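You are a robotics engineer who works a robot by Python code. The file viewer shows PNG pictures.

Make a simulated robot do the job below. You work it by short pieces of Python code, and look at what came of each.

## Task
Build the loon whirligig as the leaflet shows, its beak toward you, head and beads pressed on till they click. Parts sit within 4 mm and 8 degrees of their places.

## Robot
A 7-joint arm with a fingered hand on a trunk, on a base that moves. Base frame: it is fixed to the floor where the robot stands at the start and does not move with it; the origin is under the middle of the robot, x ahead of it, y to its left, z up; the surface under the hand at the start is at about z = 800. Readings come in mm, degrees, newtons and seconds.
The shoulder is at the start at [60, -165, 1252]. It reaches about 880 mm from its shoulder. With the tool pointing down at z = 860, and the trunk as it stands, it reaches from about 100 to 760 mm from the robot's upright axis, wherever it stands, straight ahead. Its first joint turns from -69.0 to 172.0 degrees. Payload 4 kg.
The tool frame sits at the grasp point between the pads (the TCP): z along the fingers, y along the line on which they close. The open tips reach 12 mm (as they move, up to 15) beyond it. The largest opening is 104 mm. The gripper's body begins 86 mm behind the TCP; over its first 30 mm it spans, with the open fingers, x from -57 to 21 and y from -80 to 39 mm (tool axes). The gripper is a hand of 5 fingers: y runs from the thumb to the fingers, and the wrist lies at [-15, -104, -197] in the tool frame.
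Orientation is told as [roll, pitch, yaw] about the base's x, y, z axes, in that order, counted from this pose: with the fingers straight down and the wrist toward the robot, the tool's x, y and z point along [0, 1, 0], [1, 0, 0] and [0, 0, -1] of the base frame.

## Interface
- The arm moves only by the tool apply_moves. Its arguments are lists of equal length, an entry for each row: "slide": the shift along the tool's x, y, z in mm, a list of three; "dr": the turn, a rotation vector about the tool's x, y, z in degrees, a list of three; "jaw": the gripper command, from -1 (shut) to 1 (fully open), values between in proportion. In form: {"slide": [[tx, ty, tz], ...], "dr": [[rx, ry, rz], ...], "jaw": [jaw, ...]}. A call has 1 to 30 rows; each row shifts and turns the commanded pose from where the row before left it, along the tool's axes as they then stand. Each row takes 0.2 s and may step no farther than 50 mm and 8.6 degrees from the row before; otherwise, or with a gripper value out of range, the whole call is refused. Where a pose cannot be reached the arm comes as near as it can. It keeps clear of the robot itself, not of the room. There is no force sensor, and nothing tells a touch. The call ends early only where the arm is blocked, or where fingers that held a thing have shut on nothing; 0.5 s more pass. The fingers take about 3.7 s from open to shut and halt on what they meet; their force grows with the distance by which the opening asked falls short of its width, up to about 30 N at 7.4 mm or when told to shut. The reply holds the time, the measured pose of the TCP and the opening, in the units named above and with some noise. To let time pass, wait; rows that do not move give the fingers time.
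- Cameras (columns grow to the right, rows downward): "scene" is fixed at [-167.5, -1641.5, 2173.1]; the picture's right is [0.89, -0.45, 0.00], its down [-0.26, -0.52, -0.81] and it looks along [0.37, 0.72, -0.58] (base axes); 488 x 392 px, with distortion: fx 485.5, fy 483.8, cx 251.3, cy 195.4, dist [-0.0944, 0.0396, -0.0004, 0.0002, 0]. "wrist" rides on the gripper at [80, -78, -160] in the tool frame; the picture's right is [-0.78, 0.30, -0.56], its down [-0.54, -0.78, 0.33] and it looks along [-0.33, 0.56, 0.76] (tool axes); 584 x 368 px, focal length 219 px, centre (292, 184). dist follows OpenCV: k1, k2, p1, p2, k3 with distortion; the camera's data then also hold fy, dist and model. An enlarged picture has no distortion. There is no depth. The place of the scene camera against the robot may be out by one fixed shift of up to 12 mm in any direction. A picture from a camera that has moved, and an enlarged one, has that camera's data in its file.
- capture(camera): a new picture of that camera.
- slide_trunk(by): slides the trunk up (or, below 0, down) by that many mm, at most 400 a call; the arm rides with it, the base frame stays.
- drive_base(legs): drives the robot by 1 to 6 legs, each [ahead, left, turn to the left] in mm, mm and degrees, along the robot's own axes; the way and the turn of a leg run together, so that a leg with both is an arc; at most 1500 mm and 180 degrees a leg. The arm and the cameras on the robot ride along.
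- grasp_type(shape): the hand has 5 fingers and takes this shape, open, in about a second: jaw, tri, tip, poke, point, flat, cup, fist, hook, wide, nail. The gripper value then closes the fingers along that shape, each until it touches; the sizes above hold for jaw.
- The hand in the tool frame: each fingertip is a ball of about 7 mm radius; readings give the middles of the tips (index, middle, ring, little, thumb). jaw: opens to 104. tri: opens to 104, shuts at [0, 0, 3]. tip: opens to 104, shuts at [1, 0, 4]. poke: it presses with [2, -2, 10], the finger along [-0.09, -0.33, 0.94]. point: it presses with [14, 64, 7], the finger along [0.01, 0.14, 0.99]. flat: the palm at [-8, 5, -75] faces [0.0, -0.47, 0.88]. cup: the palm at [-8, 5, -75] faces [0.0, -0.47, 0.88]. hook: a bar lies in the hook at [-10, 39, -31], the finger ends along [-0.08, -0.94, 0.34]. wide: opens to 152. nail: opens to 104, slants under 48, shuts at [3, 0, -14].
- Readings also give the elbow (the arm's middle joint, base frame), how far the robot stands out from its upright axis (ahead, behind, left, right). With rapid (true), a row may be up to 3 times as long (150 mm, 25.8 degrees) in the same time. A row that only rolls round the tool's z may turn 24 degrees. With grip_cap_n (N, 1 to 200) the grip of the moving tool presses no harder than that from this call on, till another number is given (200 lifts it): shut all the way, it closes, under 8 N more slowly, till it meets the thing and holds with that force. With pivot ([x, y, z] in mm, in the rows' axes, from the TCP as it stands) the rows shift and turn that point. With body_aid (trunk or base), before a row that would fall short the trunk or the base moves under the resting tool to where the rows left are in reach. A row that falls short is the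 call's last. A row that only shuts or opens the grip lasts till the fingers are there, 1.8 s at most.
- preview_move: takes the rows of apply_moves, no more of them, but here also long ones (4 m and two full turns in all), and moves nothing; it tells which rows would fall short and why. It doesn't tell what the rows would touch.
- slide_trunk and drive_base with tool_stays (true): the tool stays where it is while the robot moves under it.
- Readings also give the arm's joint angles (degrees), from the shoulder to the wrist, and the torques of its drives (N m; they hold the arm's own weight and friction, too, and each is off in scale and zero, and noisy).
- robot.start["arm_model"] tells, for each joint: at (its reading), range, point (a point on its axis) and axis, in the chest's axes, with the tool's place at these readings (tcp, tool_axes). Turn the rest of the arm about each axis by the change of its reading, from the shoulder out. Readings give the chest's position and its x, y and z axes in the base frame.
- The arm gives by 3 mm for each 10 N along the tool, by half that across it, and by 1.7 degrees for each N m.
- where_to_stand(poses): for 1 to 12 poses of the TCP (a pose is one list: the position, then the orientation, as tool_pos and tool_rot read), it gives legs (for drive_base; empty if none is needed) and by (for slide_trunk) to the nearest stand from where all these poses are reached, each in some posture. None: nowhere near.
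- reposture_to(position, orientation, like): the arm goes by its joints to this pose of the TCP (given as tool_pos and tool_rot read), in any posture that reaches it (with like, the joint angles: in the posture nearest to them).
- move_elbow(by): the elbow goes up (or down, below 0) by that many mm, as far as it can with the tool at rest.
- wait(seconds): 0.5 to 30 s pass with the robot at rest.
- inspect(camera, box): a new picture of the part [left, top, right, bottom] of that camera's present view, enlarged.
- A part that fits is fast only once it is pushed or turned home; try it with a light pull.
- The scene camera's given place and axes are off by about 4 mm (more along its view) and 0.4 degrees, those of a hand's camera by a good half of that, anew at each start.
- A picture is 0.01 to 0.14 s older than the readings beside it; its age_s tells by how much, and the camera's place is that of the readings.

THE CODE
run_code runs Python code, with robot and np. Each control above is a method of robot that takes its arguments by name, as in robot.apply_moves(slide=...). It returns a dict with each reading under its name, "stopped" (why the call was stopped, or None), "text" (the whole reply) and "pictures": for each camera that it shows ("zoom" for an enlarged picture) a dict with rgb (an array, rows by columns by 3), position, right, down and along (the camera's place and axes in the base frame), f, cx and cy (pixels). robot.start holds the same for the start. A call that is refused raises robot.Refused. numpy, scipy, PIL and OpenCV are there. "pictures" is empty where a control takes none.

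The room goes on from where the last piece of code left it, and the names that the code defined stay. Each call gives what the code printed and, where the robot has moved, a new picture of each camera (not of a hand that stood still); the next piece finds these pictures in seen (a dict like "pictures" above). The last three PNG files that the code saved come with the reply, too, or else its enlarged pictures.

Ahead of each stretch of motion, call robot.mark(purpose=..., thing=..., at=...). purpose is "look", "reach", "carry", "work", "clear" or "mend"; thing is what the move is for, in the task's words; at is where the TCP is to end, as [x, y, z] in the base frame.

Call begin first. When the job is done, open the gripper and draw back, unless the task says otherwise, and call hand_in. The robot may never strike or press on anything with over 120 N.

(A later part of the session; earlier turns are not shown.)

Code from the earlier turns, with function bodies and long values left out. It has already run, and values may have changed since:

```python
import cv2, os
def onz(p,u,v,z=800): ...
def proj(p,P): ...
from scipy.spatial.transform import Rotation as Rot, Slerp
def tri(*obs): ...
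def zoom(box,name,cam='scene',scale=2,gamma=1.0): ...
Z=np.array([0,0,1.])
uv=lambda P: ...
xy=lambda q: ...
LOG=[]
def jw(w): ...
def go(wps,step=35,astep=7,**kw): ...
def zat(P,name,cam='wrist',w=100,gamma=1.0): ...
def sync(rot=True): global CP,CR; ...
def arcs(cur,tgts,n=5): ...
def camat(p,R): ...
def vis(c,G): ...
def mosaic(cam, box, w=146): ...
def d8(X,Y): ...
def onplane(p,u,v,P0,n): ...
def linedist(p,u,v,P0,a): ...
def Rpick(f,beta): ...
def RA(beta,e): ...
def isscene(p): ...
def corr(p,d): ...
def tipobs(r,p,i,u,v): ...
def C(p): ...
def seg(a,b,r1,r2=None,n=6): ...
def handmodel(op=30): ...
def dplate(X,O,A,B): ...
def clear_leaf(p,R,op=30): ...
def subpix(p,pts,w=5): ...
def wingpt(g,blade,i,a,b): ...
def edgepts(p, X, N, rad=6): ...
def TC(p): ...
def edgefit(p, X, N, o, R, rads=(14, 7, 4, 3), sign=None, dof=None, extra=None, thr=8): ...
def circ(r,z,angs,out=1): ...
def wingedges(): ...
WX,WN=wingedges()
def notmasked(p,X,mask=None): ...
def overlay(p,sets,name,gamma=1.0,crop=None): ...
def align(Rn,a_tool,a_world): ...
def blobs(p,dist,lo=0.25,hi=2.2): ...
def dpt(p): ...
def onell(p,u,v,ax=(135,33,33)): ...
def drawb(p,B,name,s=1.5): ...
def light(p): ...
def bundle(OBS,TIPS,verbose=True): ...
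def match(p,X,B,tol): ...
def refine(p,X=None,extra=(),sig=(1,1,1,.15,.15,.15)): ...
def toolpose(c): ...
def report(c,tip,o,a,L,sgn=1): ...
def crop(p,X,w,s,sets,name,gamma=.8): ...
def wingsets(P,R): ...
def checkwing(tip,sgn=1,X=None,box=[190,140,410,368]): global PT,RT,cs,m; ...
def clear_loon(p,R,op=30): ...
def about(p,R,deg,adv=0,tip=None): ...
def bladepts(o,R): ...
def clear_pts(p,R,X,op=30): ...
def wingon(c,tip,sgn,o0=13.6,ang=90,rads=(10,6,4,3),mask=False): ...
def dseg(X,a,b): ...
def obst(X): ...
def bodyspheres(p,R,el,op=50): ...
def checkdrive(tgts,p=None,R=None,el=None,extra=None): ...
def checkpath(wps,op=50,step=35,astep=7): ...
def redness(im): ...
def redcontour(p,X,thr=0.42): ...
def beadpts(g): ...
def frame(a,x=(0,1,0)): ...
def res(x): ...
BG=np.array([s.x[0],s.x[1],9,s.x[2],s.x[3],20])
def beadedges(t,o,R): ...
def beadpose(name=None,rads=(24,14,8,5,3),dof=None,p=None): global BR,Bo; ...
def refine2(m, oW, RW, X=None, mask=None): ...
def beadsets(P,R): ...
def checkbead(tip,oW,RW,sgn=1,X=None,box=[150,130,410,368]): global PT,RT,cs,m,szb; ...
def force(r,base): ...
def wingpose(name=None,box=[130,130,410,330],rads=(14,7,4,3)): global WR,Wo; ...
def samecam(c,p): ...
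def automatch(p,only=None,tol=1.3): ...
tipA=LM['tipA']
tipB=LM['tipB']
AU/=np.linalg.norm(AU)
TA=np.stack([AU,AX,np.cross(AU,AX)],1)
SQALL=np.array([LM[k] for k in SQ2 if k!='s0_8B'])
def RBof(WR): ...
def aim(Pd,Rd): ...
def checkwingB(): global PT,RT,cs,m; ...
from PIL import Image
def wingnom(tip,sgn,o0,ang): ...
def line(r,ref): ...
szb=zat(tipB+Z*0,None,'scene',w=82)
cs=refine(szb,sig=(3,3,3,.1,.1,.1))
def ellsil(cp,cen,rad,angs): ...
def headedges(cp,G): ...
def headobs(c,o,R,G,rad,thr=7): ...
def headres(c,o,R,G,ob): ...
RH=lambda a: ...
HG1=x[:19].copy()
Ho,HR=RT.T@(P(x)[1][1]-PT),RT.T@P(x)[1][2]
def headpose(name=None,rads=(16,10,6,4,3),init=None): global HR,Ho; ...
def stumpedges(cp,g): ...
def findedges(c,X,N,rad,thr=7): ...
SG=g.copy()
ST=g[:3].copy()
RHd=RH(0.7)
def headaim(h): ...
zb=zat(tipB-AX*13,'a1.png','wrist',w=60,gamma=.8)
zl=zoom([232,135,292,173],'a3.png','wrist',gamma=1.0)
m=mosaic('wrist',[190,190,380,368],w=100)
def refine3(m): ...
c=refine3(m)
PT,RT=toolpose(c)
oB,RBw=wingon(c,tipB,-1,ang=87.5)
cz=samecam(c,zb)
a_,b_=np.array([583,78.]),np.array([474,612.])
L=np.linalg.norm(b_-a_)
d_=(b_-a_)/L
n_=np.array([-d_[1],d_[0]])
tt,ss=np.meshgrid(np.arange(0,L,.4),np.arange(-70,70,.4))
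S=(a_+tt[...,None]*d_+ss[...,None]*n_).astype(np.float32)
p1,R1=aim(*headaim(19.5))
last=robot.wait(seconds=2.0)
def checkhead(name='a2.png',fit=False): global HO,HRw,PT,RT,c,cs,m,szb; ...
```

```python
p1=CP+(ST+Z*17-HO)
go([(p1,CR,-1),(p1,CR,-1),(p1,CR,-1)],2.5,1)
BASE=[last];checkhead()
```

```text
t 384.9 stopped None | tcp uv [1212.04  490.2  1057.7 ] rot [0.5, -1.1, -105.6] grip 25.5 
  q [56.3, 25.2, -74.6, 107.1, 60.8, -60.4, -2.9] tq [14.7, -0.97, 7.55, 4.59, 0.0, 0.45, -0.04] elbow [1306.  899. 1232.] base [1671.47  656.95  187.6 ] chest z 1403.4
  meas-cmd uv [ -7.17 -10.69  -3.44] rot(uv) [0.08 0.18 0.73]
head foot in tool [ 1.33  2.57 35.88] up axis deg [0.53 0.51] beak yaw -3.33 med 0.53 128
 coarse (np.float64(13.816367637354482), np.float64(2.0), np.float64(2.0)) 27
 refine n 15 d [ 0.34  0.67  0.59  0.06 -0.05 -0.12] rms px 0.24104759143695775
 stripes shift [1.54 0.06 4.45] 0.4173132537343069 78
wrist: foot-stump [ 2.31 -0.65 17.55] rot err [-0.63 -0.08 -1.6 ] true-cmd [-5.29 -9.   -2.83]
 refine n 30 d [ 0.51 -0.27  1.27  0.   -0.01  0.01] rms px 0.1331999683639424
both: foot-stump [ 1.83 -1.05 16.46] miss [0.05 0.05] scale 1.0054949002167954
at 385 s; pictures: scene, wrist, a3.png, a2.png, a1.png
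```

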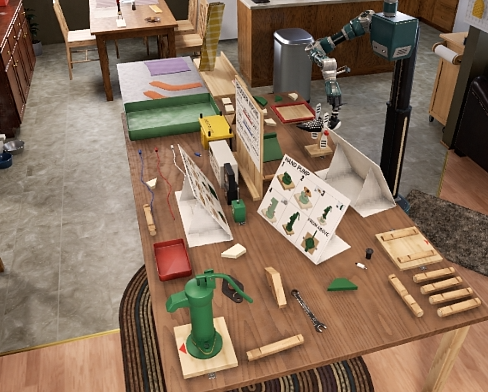

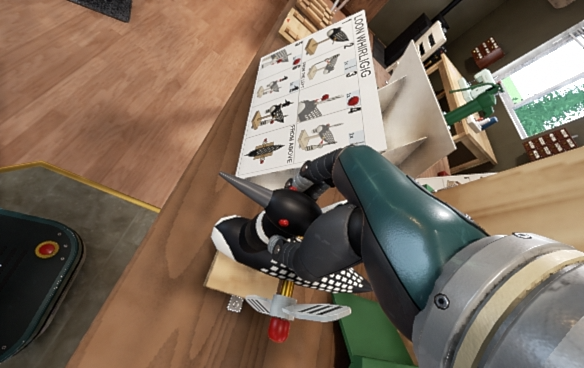

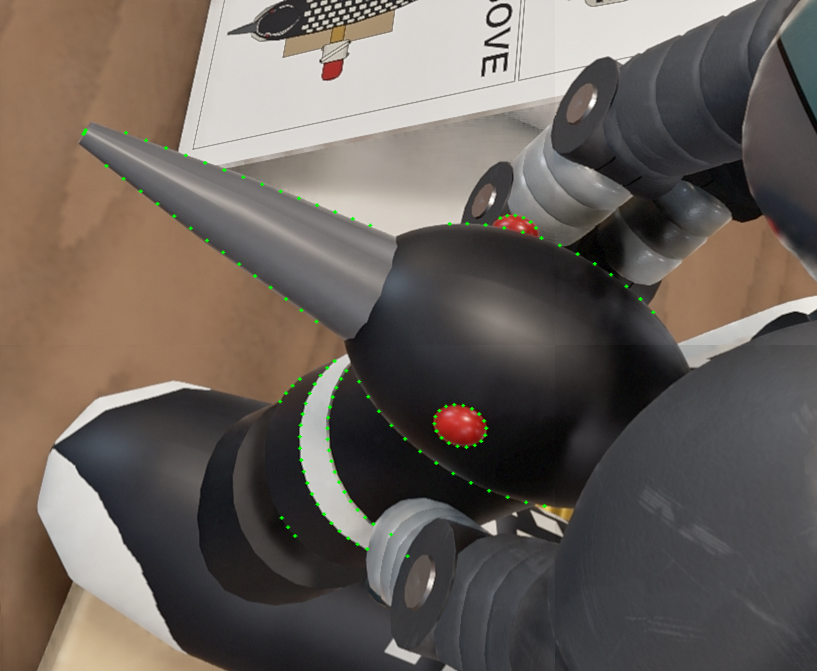

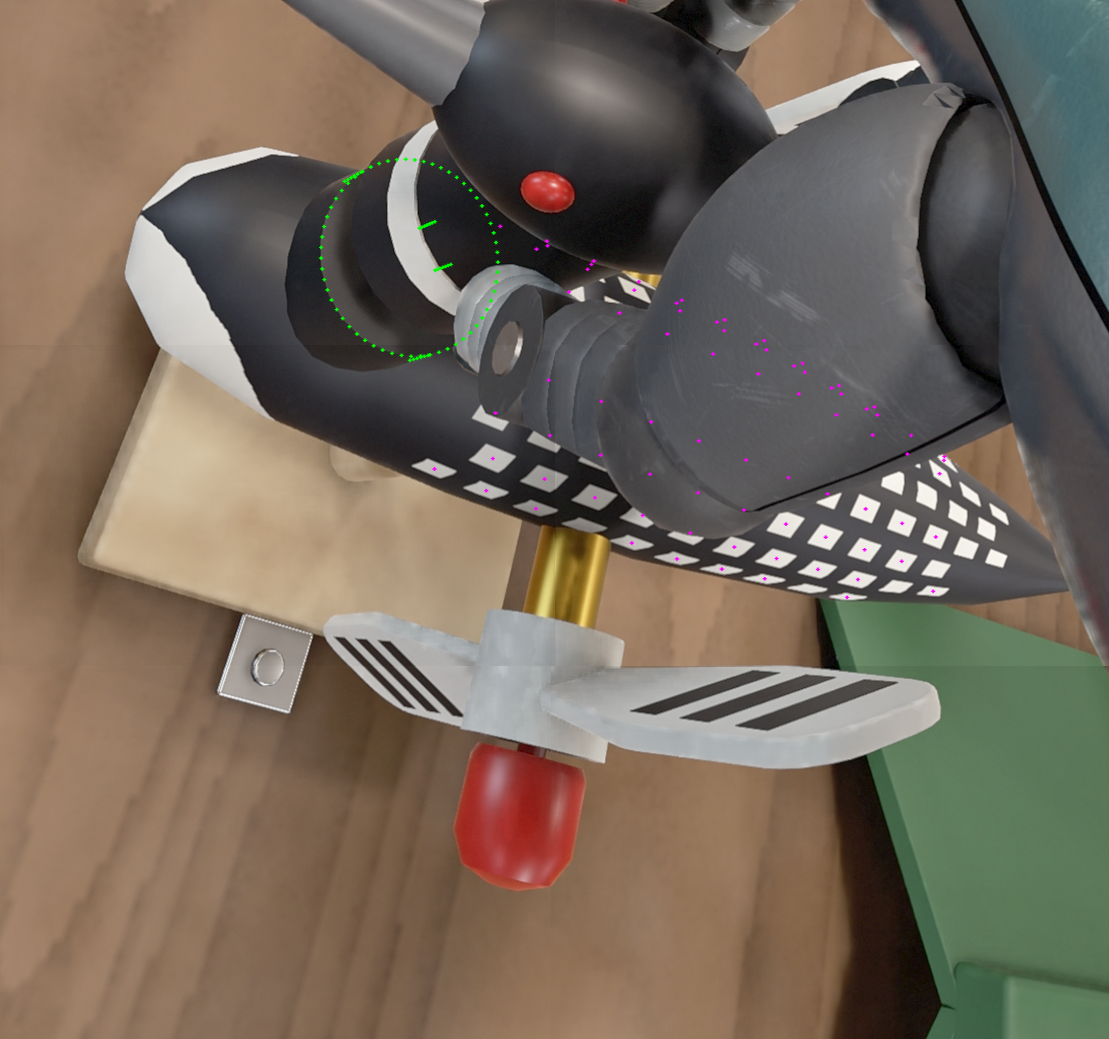

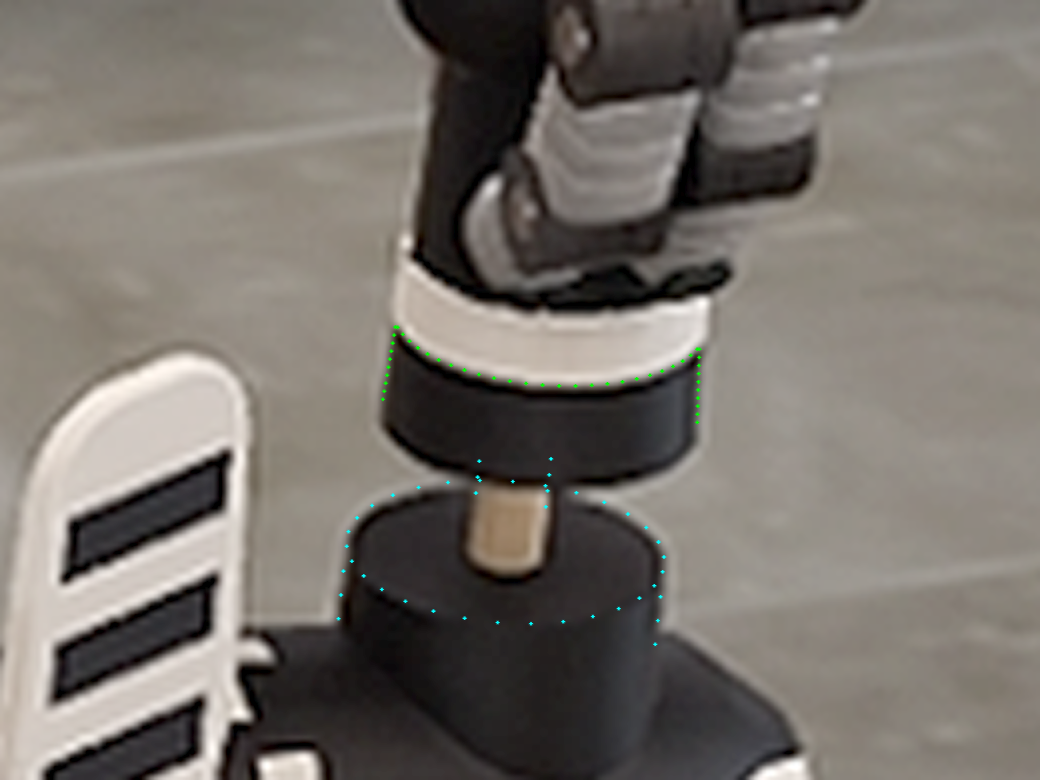

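```python
Q=Rot.from_rotvec(xy([0.4,0,1.1]),degrees=True).as_matrix();R1=Q@CR
d=ST-HO;foot_c=CP+CR@Ho
H0=foot_c+d-R1@Ho+xy([0,-0.2,0])    # commanded TCP with the foot on the stump
go([(H0+Z*16.3,R1,-1),(H0+Z*15,R1,-1),(H0+Z*7,R1,-1)],2,1)
print('force',force(last,BASE));checkhead()
```

```text
t 386.8 stopped None | tcp uv [1211.71  490.34 1050.6 ] rot [0.8, -0.3, -105.0] grip 25.5 
  q [56.1, 24.6, -75.1, 105.3, 61.5, -60.3, -4.6] tq [13.85, -1.15, 6.21, 3.0, -0.05, 0.15, -0.13] elbow [1308.  896. 1227.] base [1671.57  656.97  187.6 ] chest z 1404.7
  meas-cmd uv [ -5.6  -11.12  -1.1 ] rot(uv) [ 0.46 -0.18  0.23]
force [-0.17 -0.83 -4.39]
head foot in tool [ 0.82  2.5  35.43] up axis deg [0.23 0.6 ] beak yaw -4.18 med 0.49 142
 coarse (np.float64(12.48863865447478), np.float64(1.0), np.float64(1.0)) 23
 refine n 14 d [-0.08 -0.08 -1.57  0.11 -0.06 -0.13] rms px 0.2588207349972558
 stripes shift [1.   0.02 3.32] 0.30343279760219677 80
wrist: foot-stump [0.57 0.28 9.82] rot err [ 0.15 -0.64 -0.08] true-cmd [-4.83 -9.21 -1.52]
 refine n 30 d [ 0.5  -0.26  1.23  0.   -0.01  0.01] rms px 0.13442681859919087
both: foot-stump [-0.01 -0.21  8.52] miss [0.07 0.07] scale 1.0066400414375458
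at 387 s; pictures: scene, wrist, a3.png, a2.png, a1.png
```

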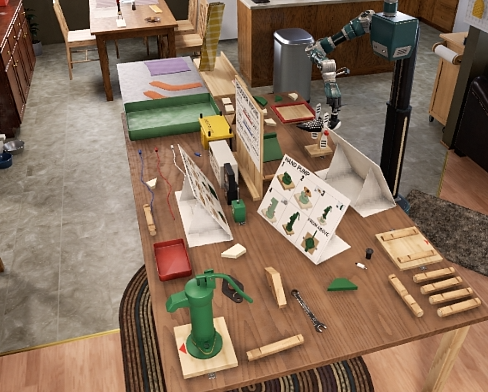

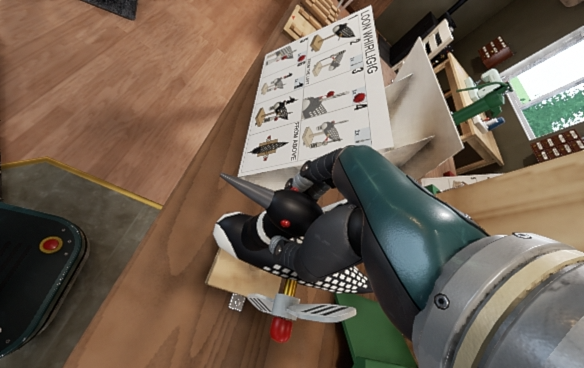

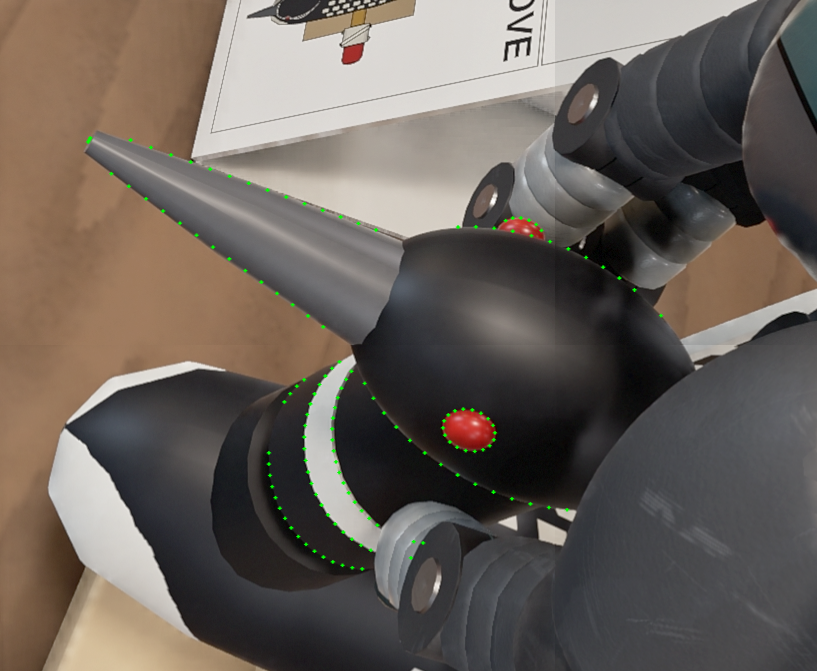

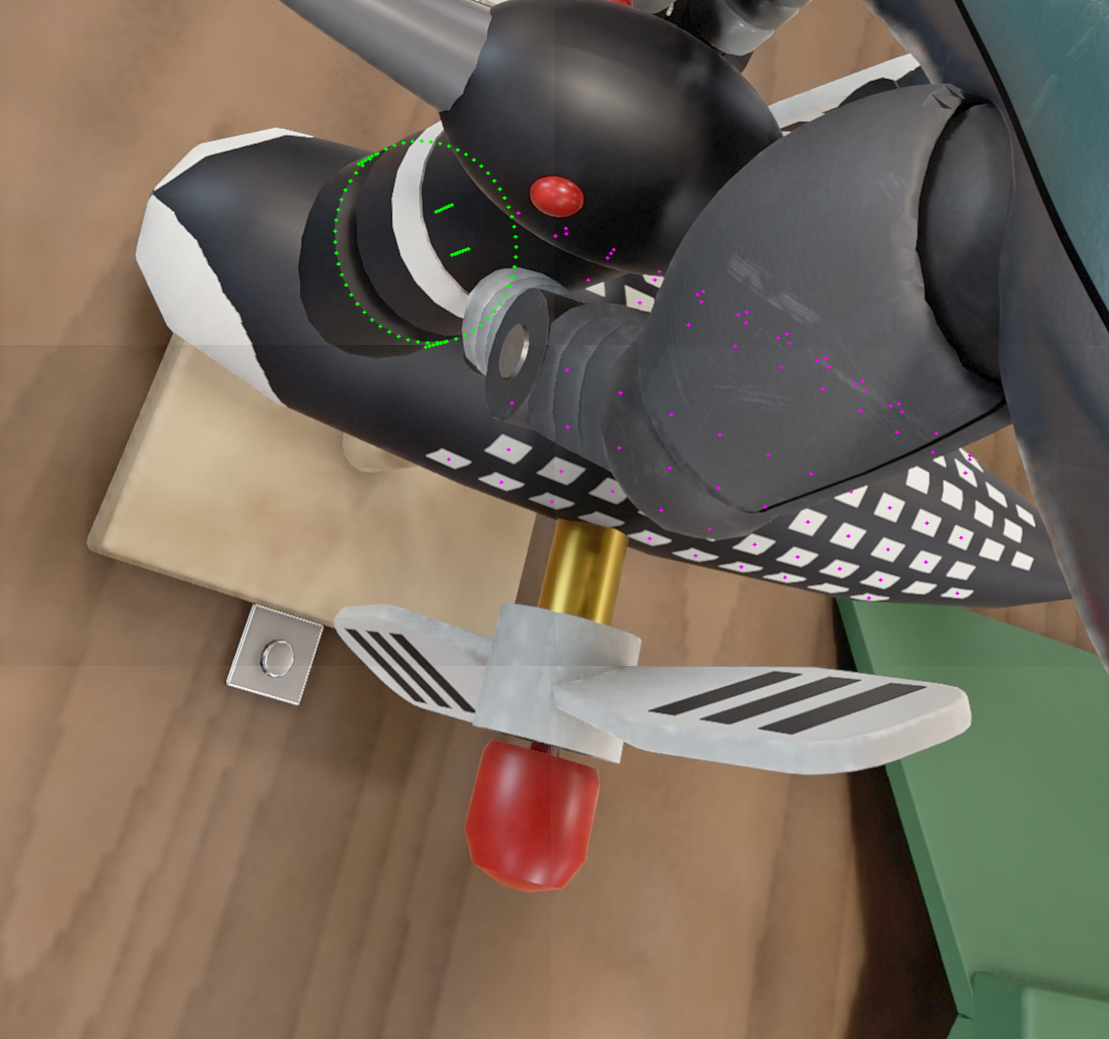

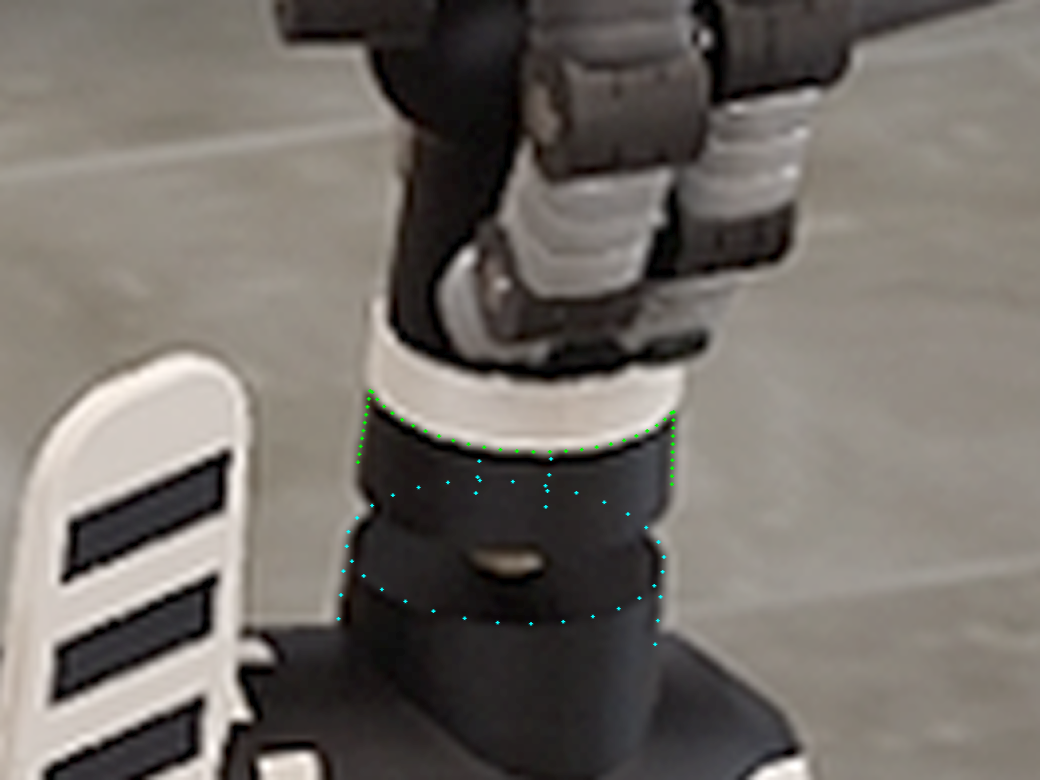

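```python
robot.mark(purpose='work',thing='head',at=[float(v) for v in headaim(0)[0]])
go([(H0-Z*5,R1,-1)],1.8,1)
print('force',force(last,BASE));line(last,BASE[0]);checkhead()
```

```text
t 388.6 stopped None | tcp uv [1212.28  490.04 1041.5 ] rot [0.8, -0.4, -105.1] grip 25.5 
  q [55.3, 24.2, -75.3, 104.0, 61.1, -59.5, -5.4] tq [12.07, -0.94, 4.09, 1.88, -0.33, -0.03, -0.18] elbow [1313.  892. 1226.] base [1671.57  656.97  187.6 ] chest z 1404.3
  meas-cmd uv [ -5.03 -11.41   1.8 ] rot(uv) [ 0.36 -0.17  0.13]
force [ -0.74  -3.34 -11.04]
388.6 tcp [1212.3  490.  1041.5] arm-only [ -3.2  -1.9 -18.6] chest [3.7 3.4 0.9] rot [-0.12  0.12 -0.01] base [1767.9, 316.7, 176.3] g 25.5
      tq [12.07, -0.94, 4.09, 1.88, -0.33, -0.03, -0.18] F [ -0.7  -3.3 -11. ] idx [9.3, 22.7, 4.5] th [0.6, -19.9, 1.5]
head foot in tool [ 1.02  2.26 35.09] up axis deg [-0.43  0.92] beak yaw -4.44 med 0.5 136
 coarse (np.float64(14.008697417812154), np.float64(1.5), np.float64(1.5)) 24
 refine n 15 d [ 0.34  0.99 -0.1   0.16 -0.13 -0.15] rms px 0.29127196998910937
 stripes shift [1.06 0.02 2.97] 0.28134841948372347 77
wrist: foot-stump [0.37 0.18 1.42] rot err [ 0.39 -1.27  0.07] true-cmd [-5.21 -9.52  1.73]
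 refine n 30 d [ 0.49 -0.26  1.21  0.   -0.01  0.01] rms px 0.13437979180966225
both: foot-stump [ 0.02 -0.15  0.53] miss [0.01 0.01] scale 1.00443703247725
at 389 s; pictures: scene, wrist, a3.png, a2.png, a1.png
```

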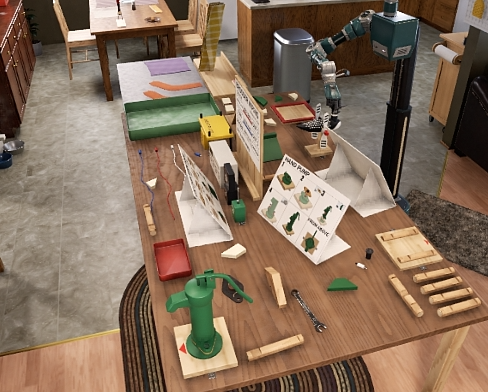

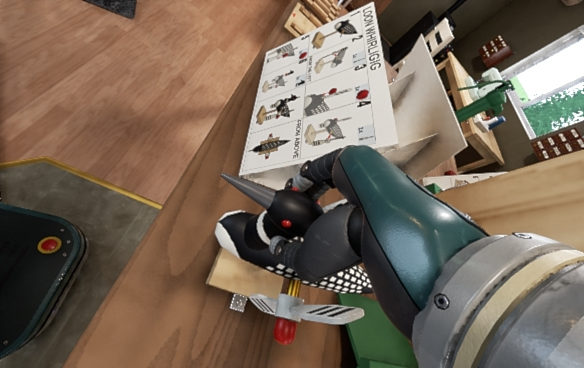

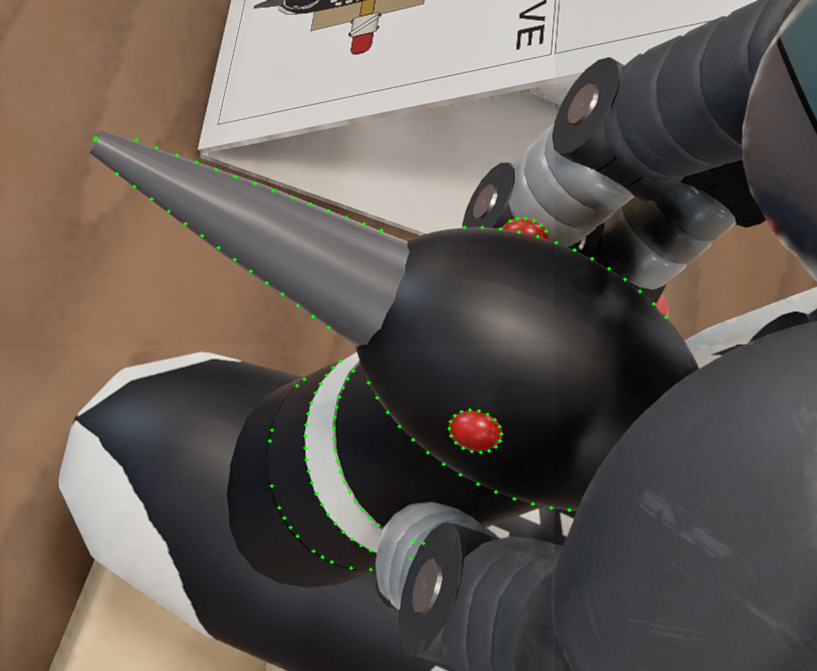

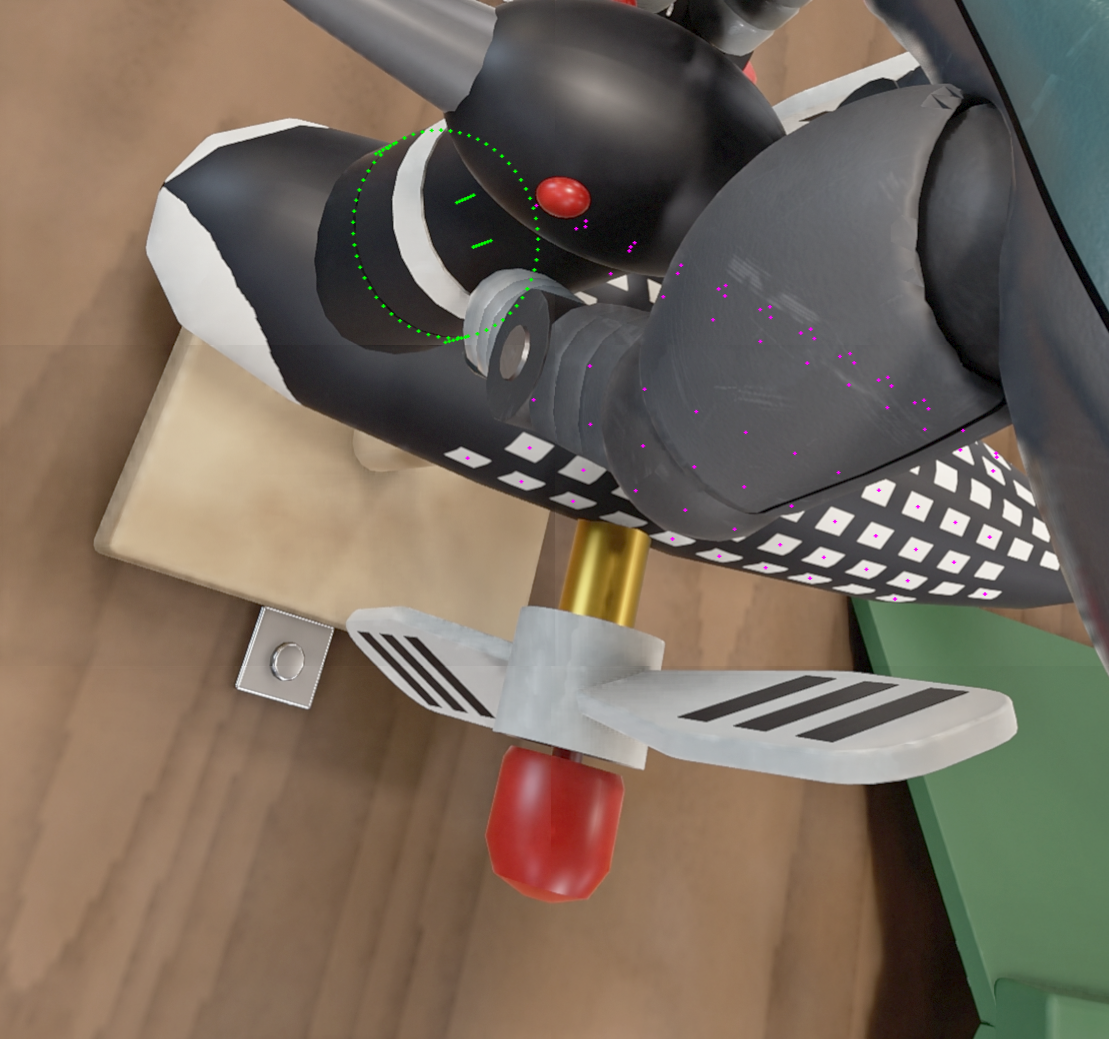

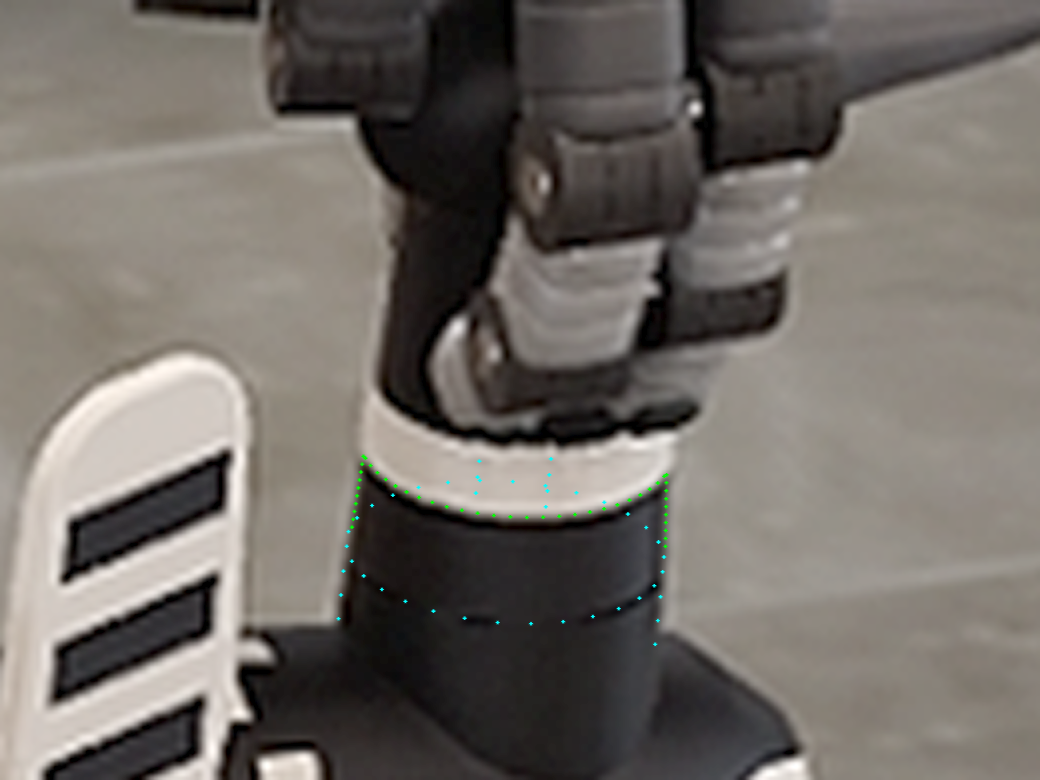

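```python
Q=Rot.from_rotvec(xy([-0.3,0.9,0]),degrees=True).as_matrix();R2=Q@R1
H0=H0+R1@Ho-R2@Ho+xy([0,0.4,0]);R1=R2
go([(H0-Z*9,R1,-1)],1.2,1)
print('force',force(last,BASE));line(last,BASE[0]);checkhead()
```

```text
t 389.6 stopped None | tcp uv [1212.77  491.16 1040.1 ] rot [0.0, -1.0, -104.7] grip 26.2 
  q [54.9, 24.2, -75.3, 104.1, 60.4, -58.8, -5.8] tq [8.99, 0.48, 1.8, 0.32, -0.2, -0.66, -0.22] elbow [1309.  896. 1218.] base [1671.47  656.95  187.6 ] chest z 1404.0
  meas-cmd uv [ -5.09 -10.88   4.4 ] rot(uv) [ 0.12 -0.23  0.52]
force [  0.22  -3.68 -17.27]
389.6 tcp [1212.8  491.2 1040.1] arm-only [ -3.3  -3.8 -19.9] chest [6.2 4.7 0.6] rot [-0.19  0.2  -0.01] base [1767.8, 316.7, 176.3] g 26.2
      tq [8.99, 0.48, 1.8, 0.32, -0.2, -0.66, -0.22] F [  0.2  -3.7 -17.3] idx [9.3, 22.7, 4.5] th [0.6, -19.9, 1.5]
head foot in tool [ 0.68  2.19 34.57] up axis deg [0.16 0.82] beak yaw -4.31 med 0.59 122
 coarse (np.float64(13.62290961525241), np.float64(0.0), np.float64(2.0)) 24
 refine n 14 d [ 0.25  0.09 -0.47  0.04 -0.06 -0.03] rms px 0.3443790403691101
 stripes shift [-0.7   0.13 -0.9 ] 0.47860026225670693 78
wrist: foot-stump [0.17 0.19 0.45] rot err [-0.21  0.03  0.12] true-cmd [-5.2  -9.85  4.24]
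 refine n 30 d [ 0.49 -0.25  1.21  0.   -0.01  0.01] rms px 0.13576290954802328
both: foot-stump [-0.14 -0.18 -0.39] miss [0.07 0.07] scale 1.0042570691182582
at 390 s; pictures: scene, wrist, a3.png, a2.png, a1.png
```

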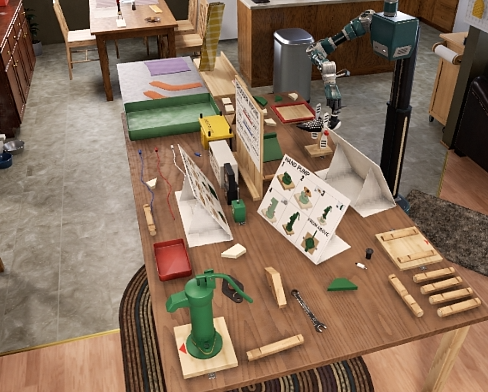

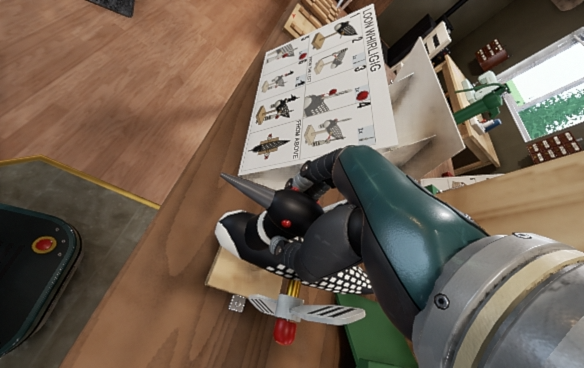

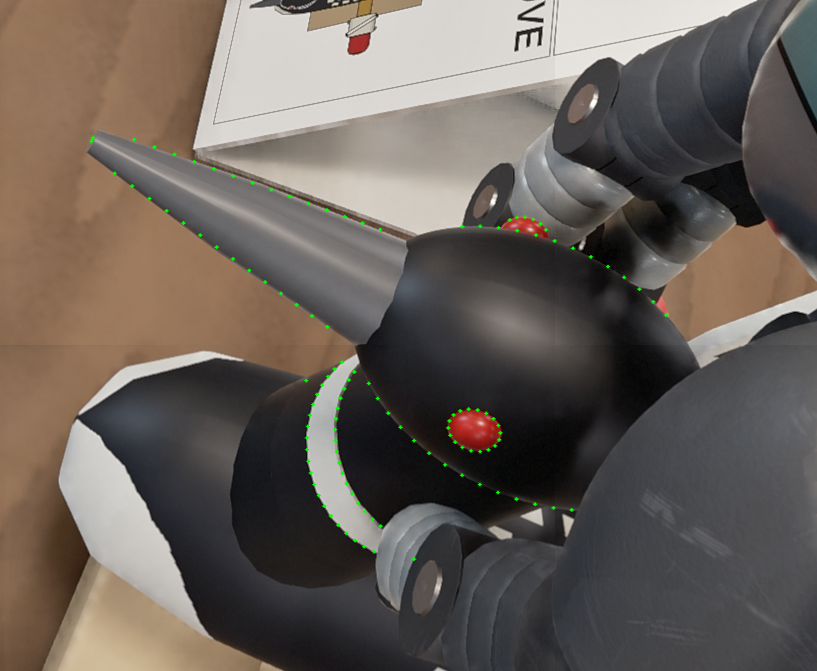

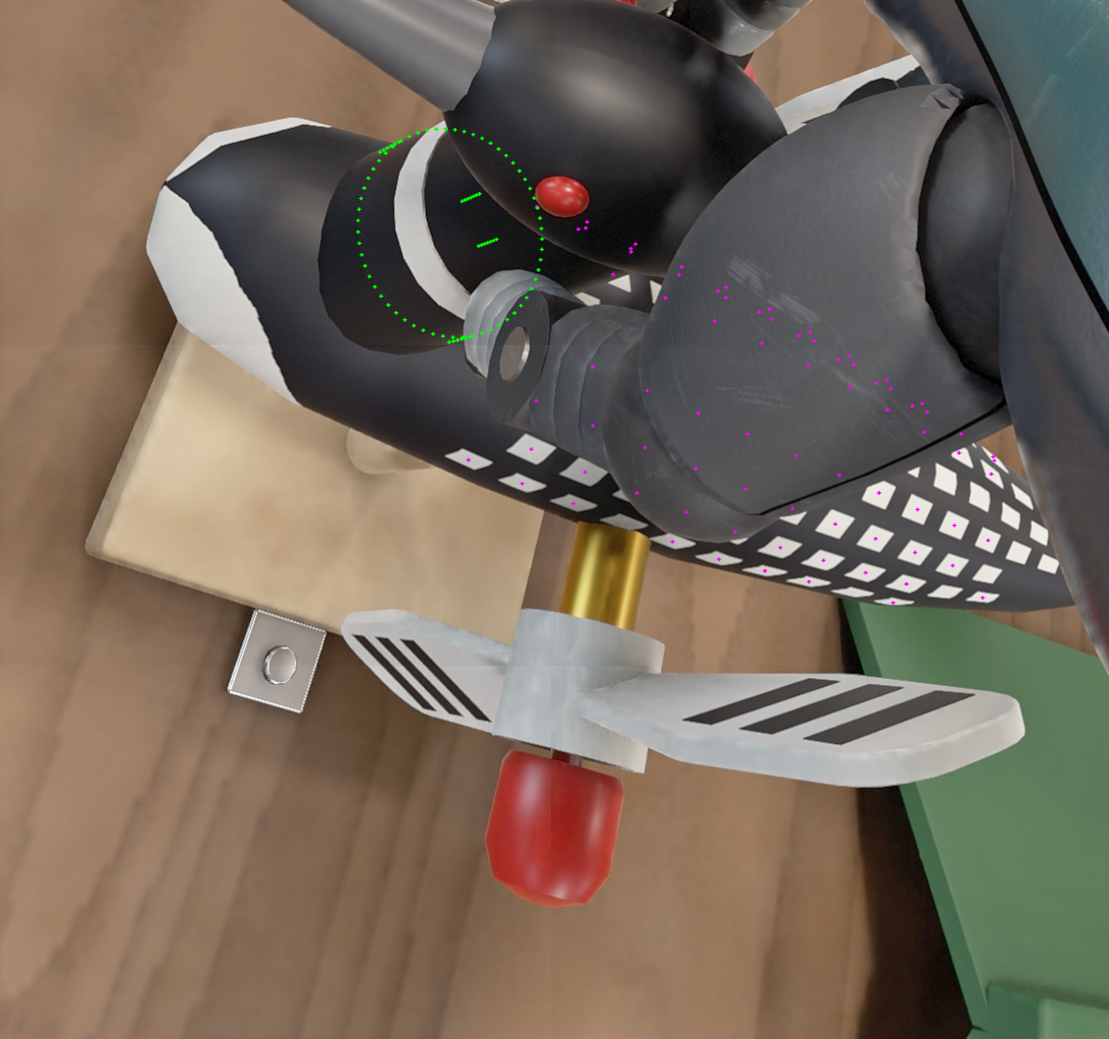

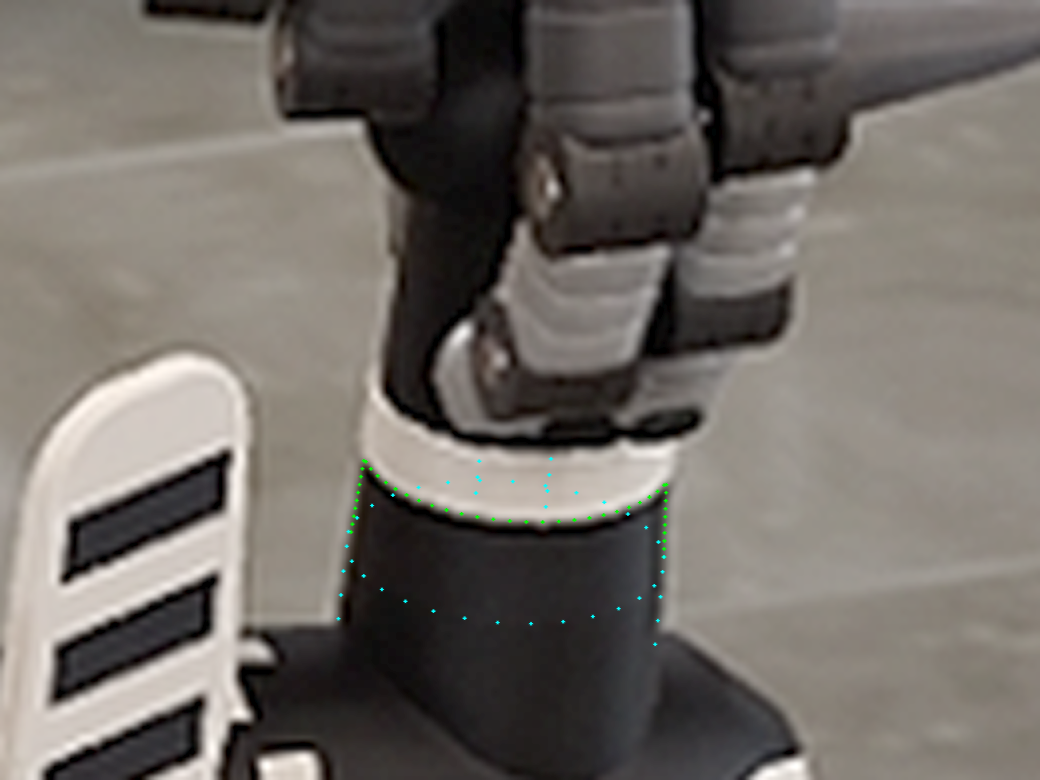

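```python
go([(H0-Z*2,R1,-1),(H0+Z*0.8,R1,-1,1.0)],2.0,1)
print('force',force(last,BASE));line(last,BASE[0]);checkhead()
```

```text
t 391.0 stopped None | tcp uv [1212.24  490.75 1039.4 ] rot [0.3, -0.6, -104.8] grip 26.0 
  q [55.0, 24.9, -75.3, 105.4, 60.4, -59.4, -5.2] tq [15.41, -0.66, 7.83, 4.67, -0.05, 0.32, -0.07] elbow [1308.  899. 1224.] base [1671.47  656.95  187.7 ] chest z 1404.8
  meas-cmd uv [ -5.62 -11.29  -6.1 ] rot(uv) [ 0.5  -0.56  0.42]
force [-0.23  1.32  1.17]
391.0 tcp [1212.2  490.7 1039.4] arm-only [  0.5   0.8 -17.1] chest [ 0.1 -1.1  1.4] rot [ 0.02 -0.    0.02] base [1767.8, 316.7, 176.4] g 26.0
      tq [15.41, -0.66, 7.83, 4.67, -0.05, 0.32, -0.07] F [-0.2  1.3  1.2] idx [9.3, 22.7, 4.5] th [0.6, -19.9, 1.5]
head foot in tool [ 0.57  2.47 35.57] up axis deg [0.37 0.63] beak yaw -4.29 med 0.49 122
 coarse (np.float64(12.45972111627745), np.float64(-1.0), np.float64(0.5)) 25
 refine n 14 d [-0.35 -0.56 -2.08  0.07 -0.02 -0.08] rms px 0.2959329545186574
 stripes shift [-0.46 -0.12  0.16] 0.47323728257749964 78
wrist: foot-stump [0.45 0.31 1.1 ] rot err [-0.05 -0.09  0.23] true-cmd [-5.01 -9.66 -3.91]
 refine n 30 d [ 0.49 -0.25  1.21  0.   -0.01  0.01] rms px 0.13466636255620268
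both: foot-stump [-0.12 -0.24 -0.29] miss [0.01 0.01] scale 1.0070431463387197
at 391 s; pictures: scene, wrist, a3.png, a2.png, a1.png
```

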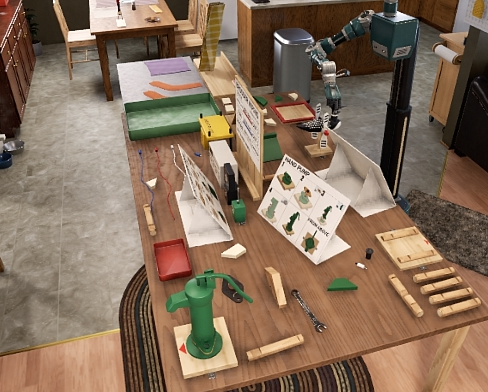

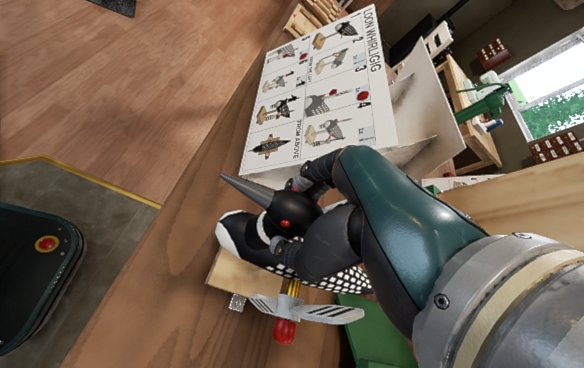

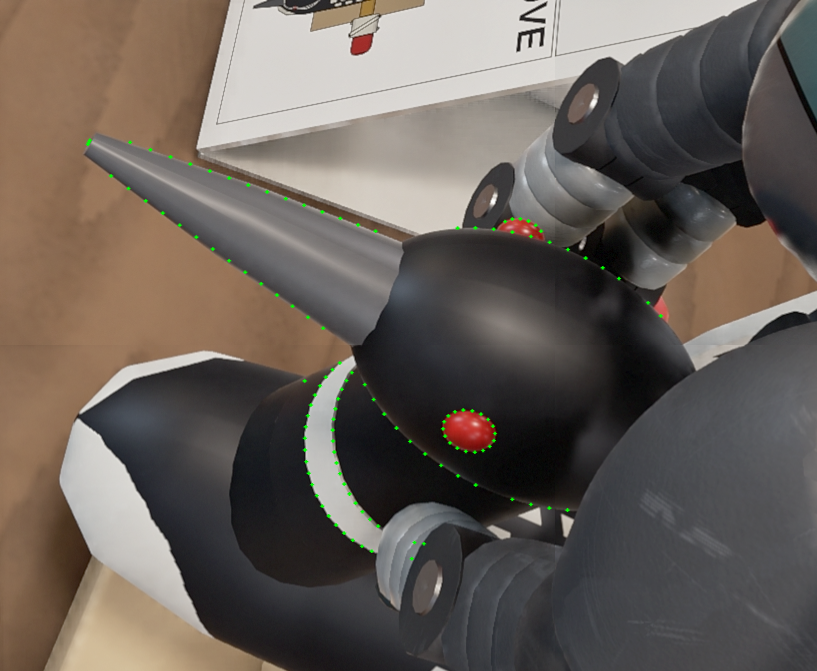

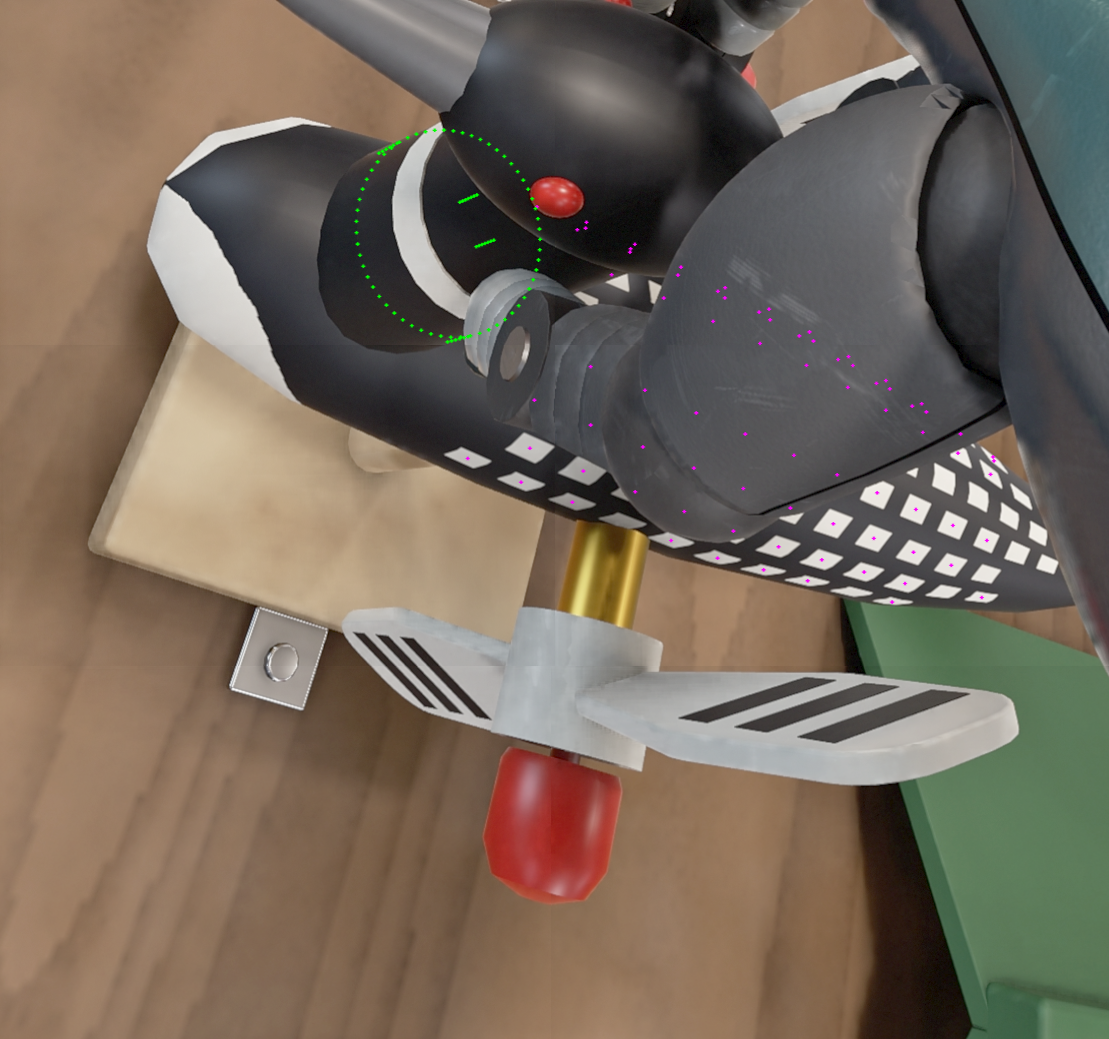

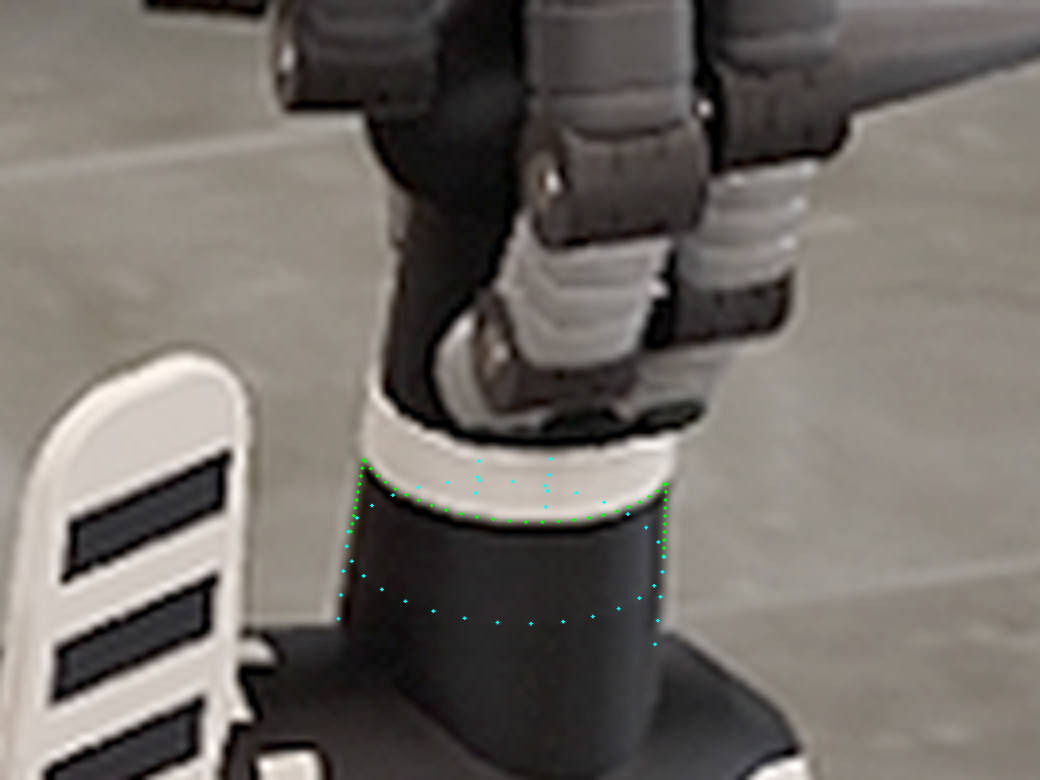

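```python
go([(H0+Z*2.1,R1,-1)],0.7,1)
print('force',force(last,BASE));line(last,BASE[0]);checkhead()
```

```text
t 391.5 stopped None | tcp uv [1212.2   490.94 1039.6 ] rot [0.3, -0.6, -104.7] grip 25.6 
  q [55.0, 25.2, -75.2, 105.8, 60.3, -59.4, -5.1] tq [16.33, -0.08, 9.05, 4.57, -0.17, 0.32, -0.07] elbow [1313.  898. 1226.] base [1671.47  656.95  187.7 ] chest z 1404.3
  meas-cmd uv [ -5.66 -11.1   -7.2 ] rot(uv) [ 0.5  -0.56  0.52]
force [-1.04  2.94  3.91]
391.5 tcp [1212.2  490.9 1039.6] arm-only [  0.4   2.1 -15.8] chest [-1.2 -2.4  0.9] rot [ 0.09 -0.06  0.02] base [1767.8, 316.7, 176.4] g 25.6
      tq [16.33, -0.08, 9.05, 4.57, -0.17, 0.32, -0.07] F [-1.   2.9  3.9] idx [9.3, 22.7, 4.5] th [0.6, -19.9, 1.5]
head foot in tool [ 0.66  2.56 35.75] up axis deg [0.35 0.55] beak yaw -4.32 med 0.54 123
 coarse (np.float64(11.275016410698495), np.float64(-1.5), np.float64(0.0)) 25
 refine n 13 d [-0.84 -0.53 -2.71  0.08 -0.03 -0.11] rms px 0.2593636210841325
 stripes shift [-0.26 -0.09  0.79] 0.4503003630564117 77
wrist: foot-stump [0.62 0.38 1.35] rot err [-0.14 -0.09  0.31] true-cmd [-4.93 -9.49 -4.78]
 refine n 30 d [ 0.48 -0.25  1.2   0.   -0.01  0.01] rms px 0.1342612176397397
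both: foot-stump [-0.08 -0.25 -0.27] miss [0.02 0.02] scale 1.0081893534904751
at 392 s; pictures: scene, wrist, a3.png, a2.png, a1.png
```

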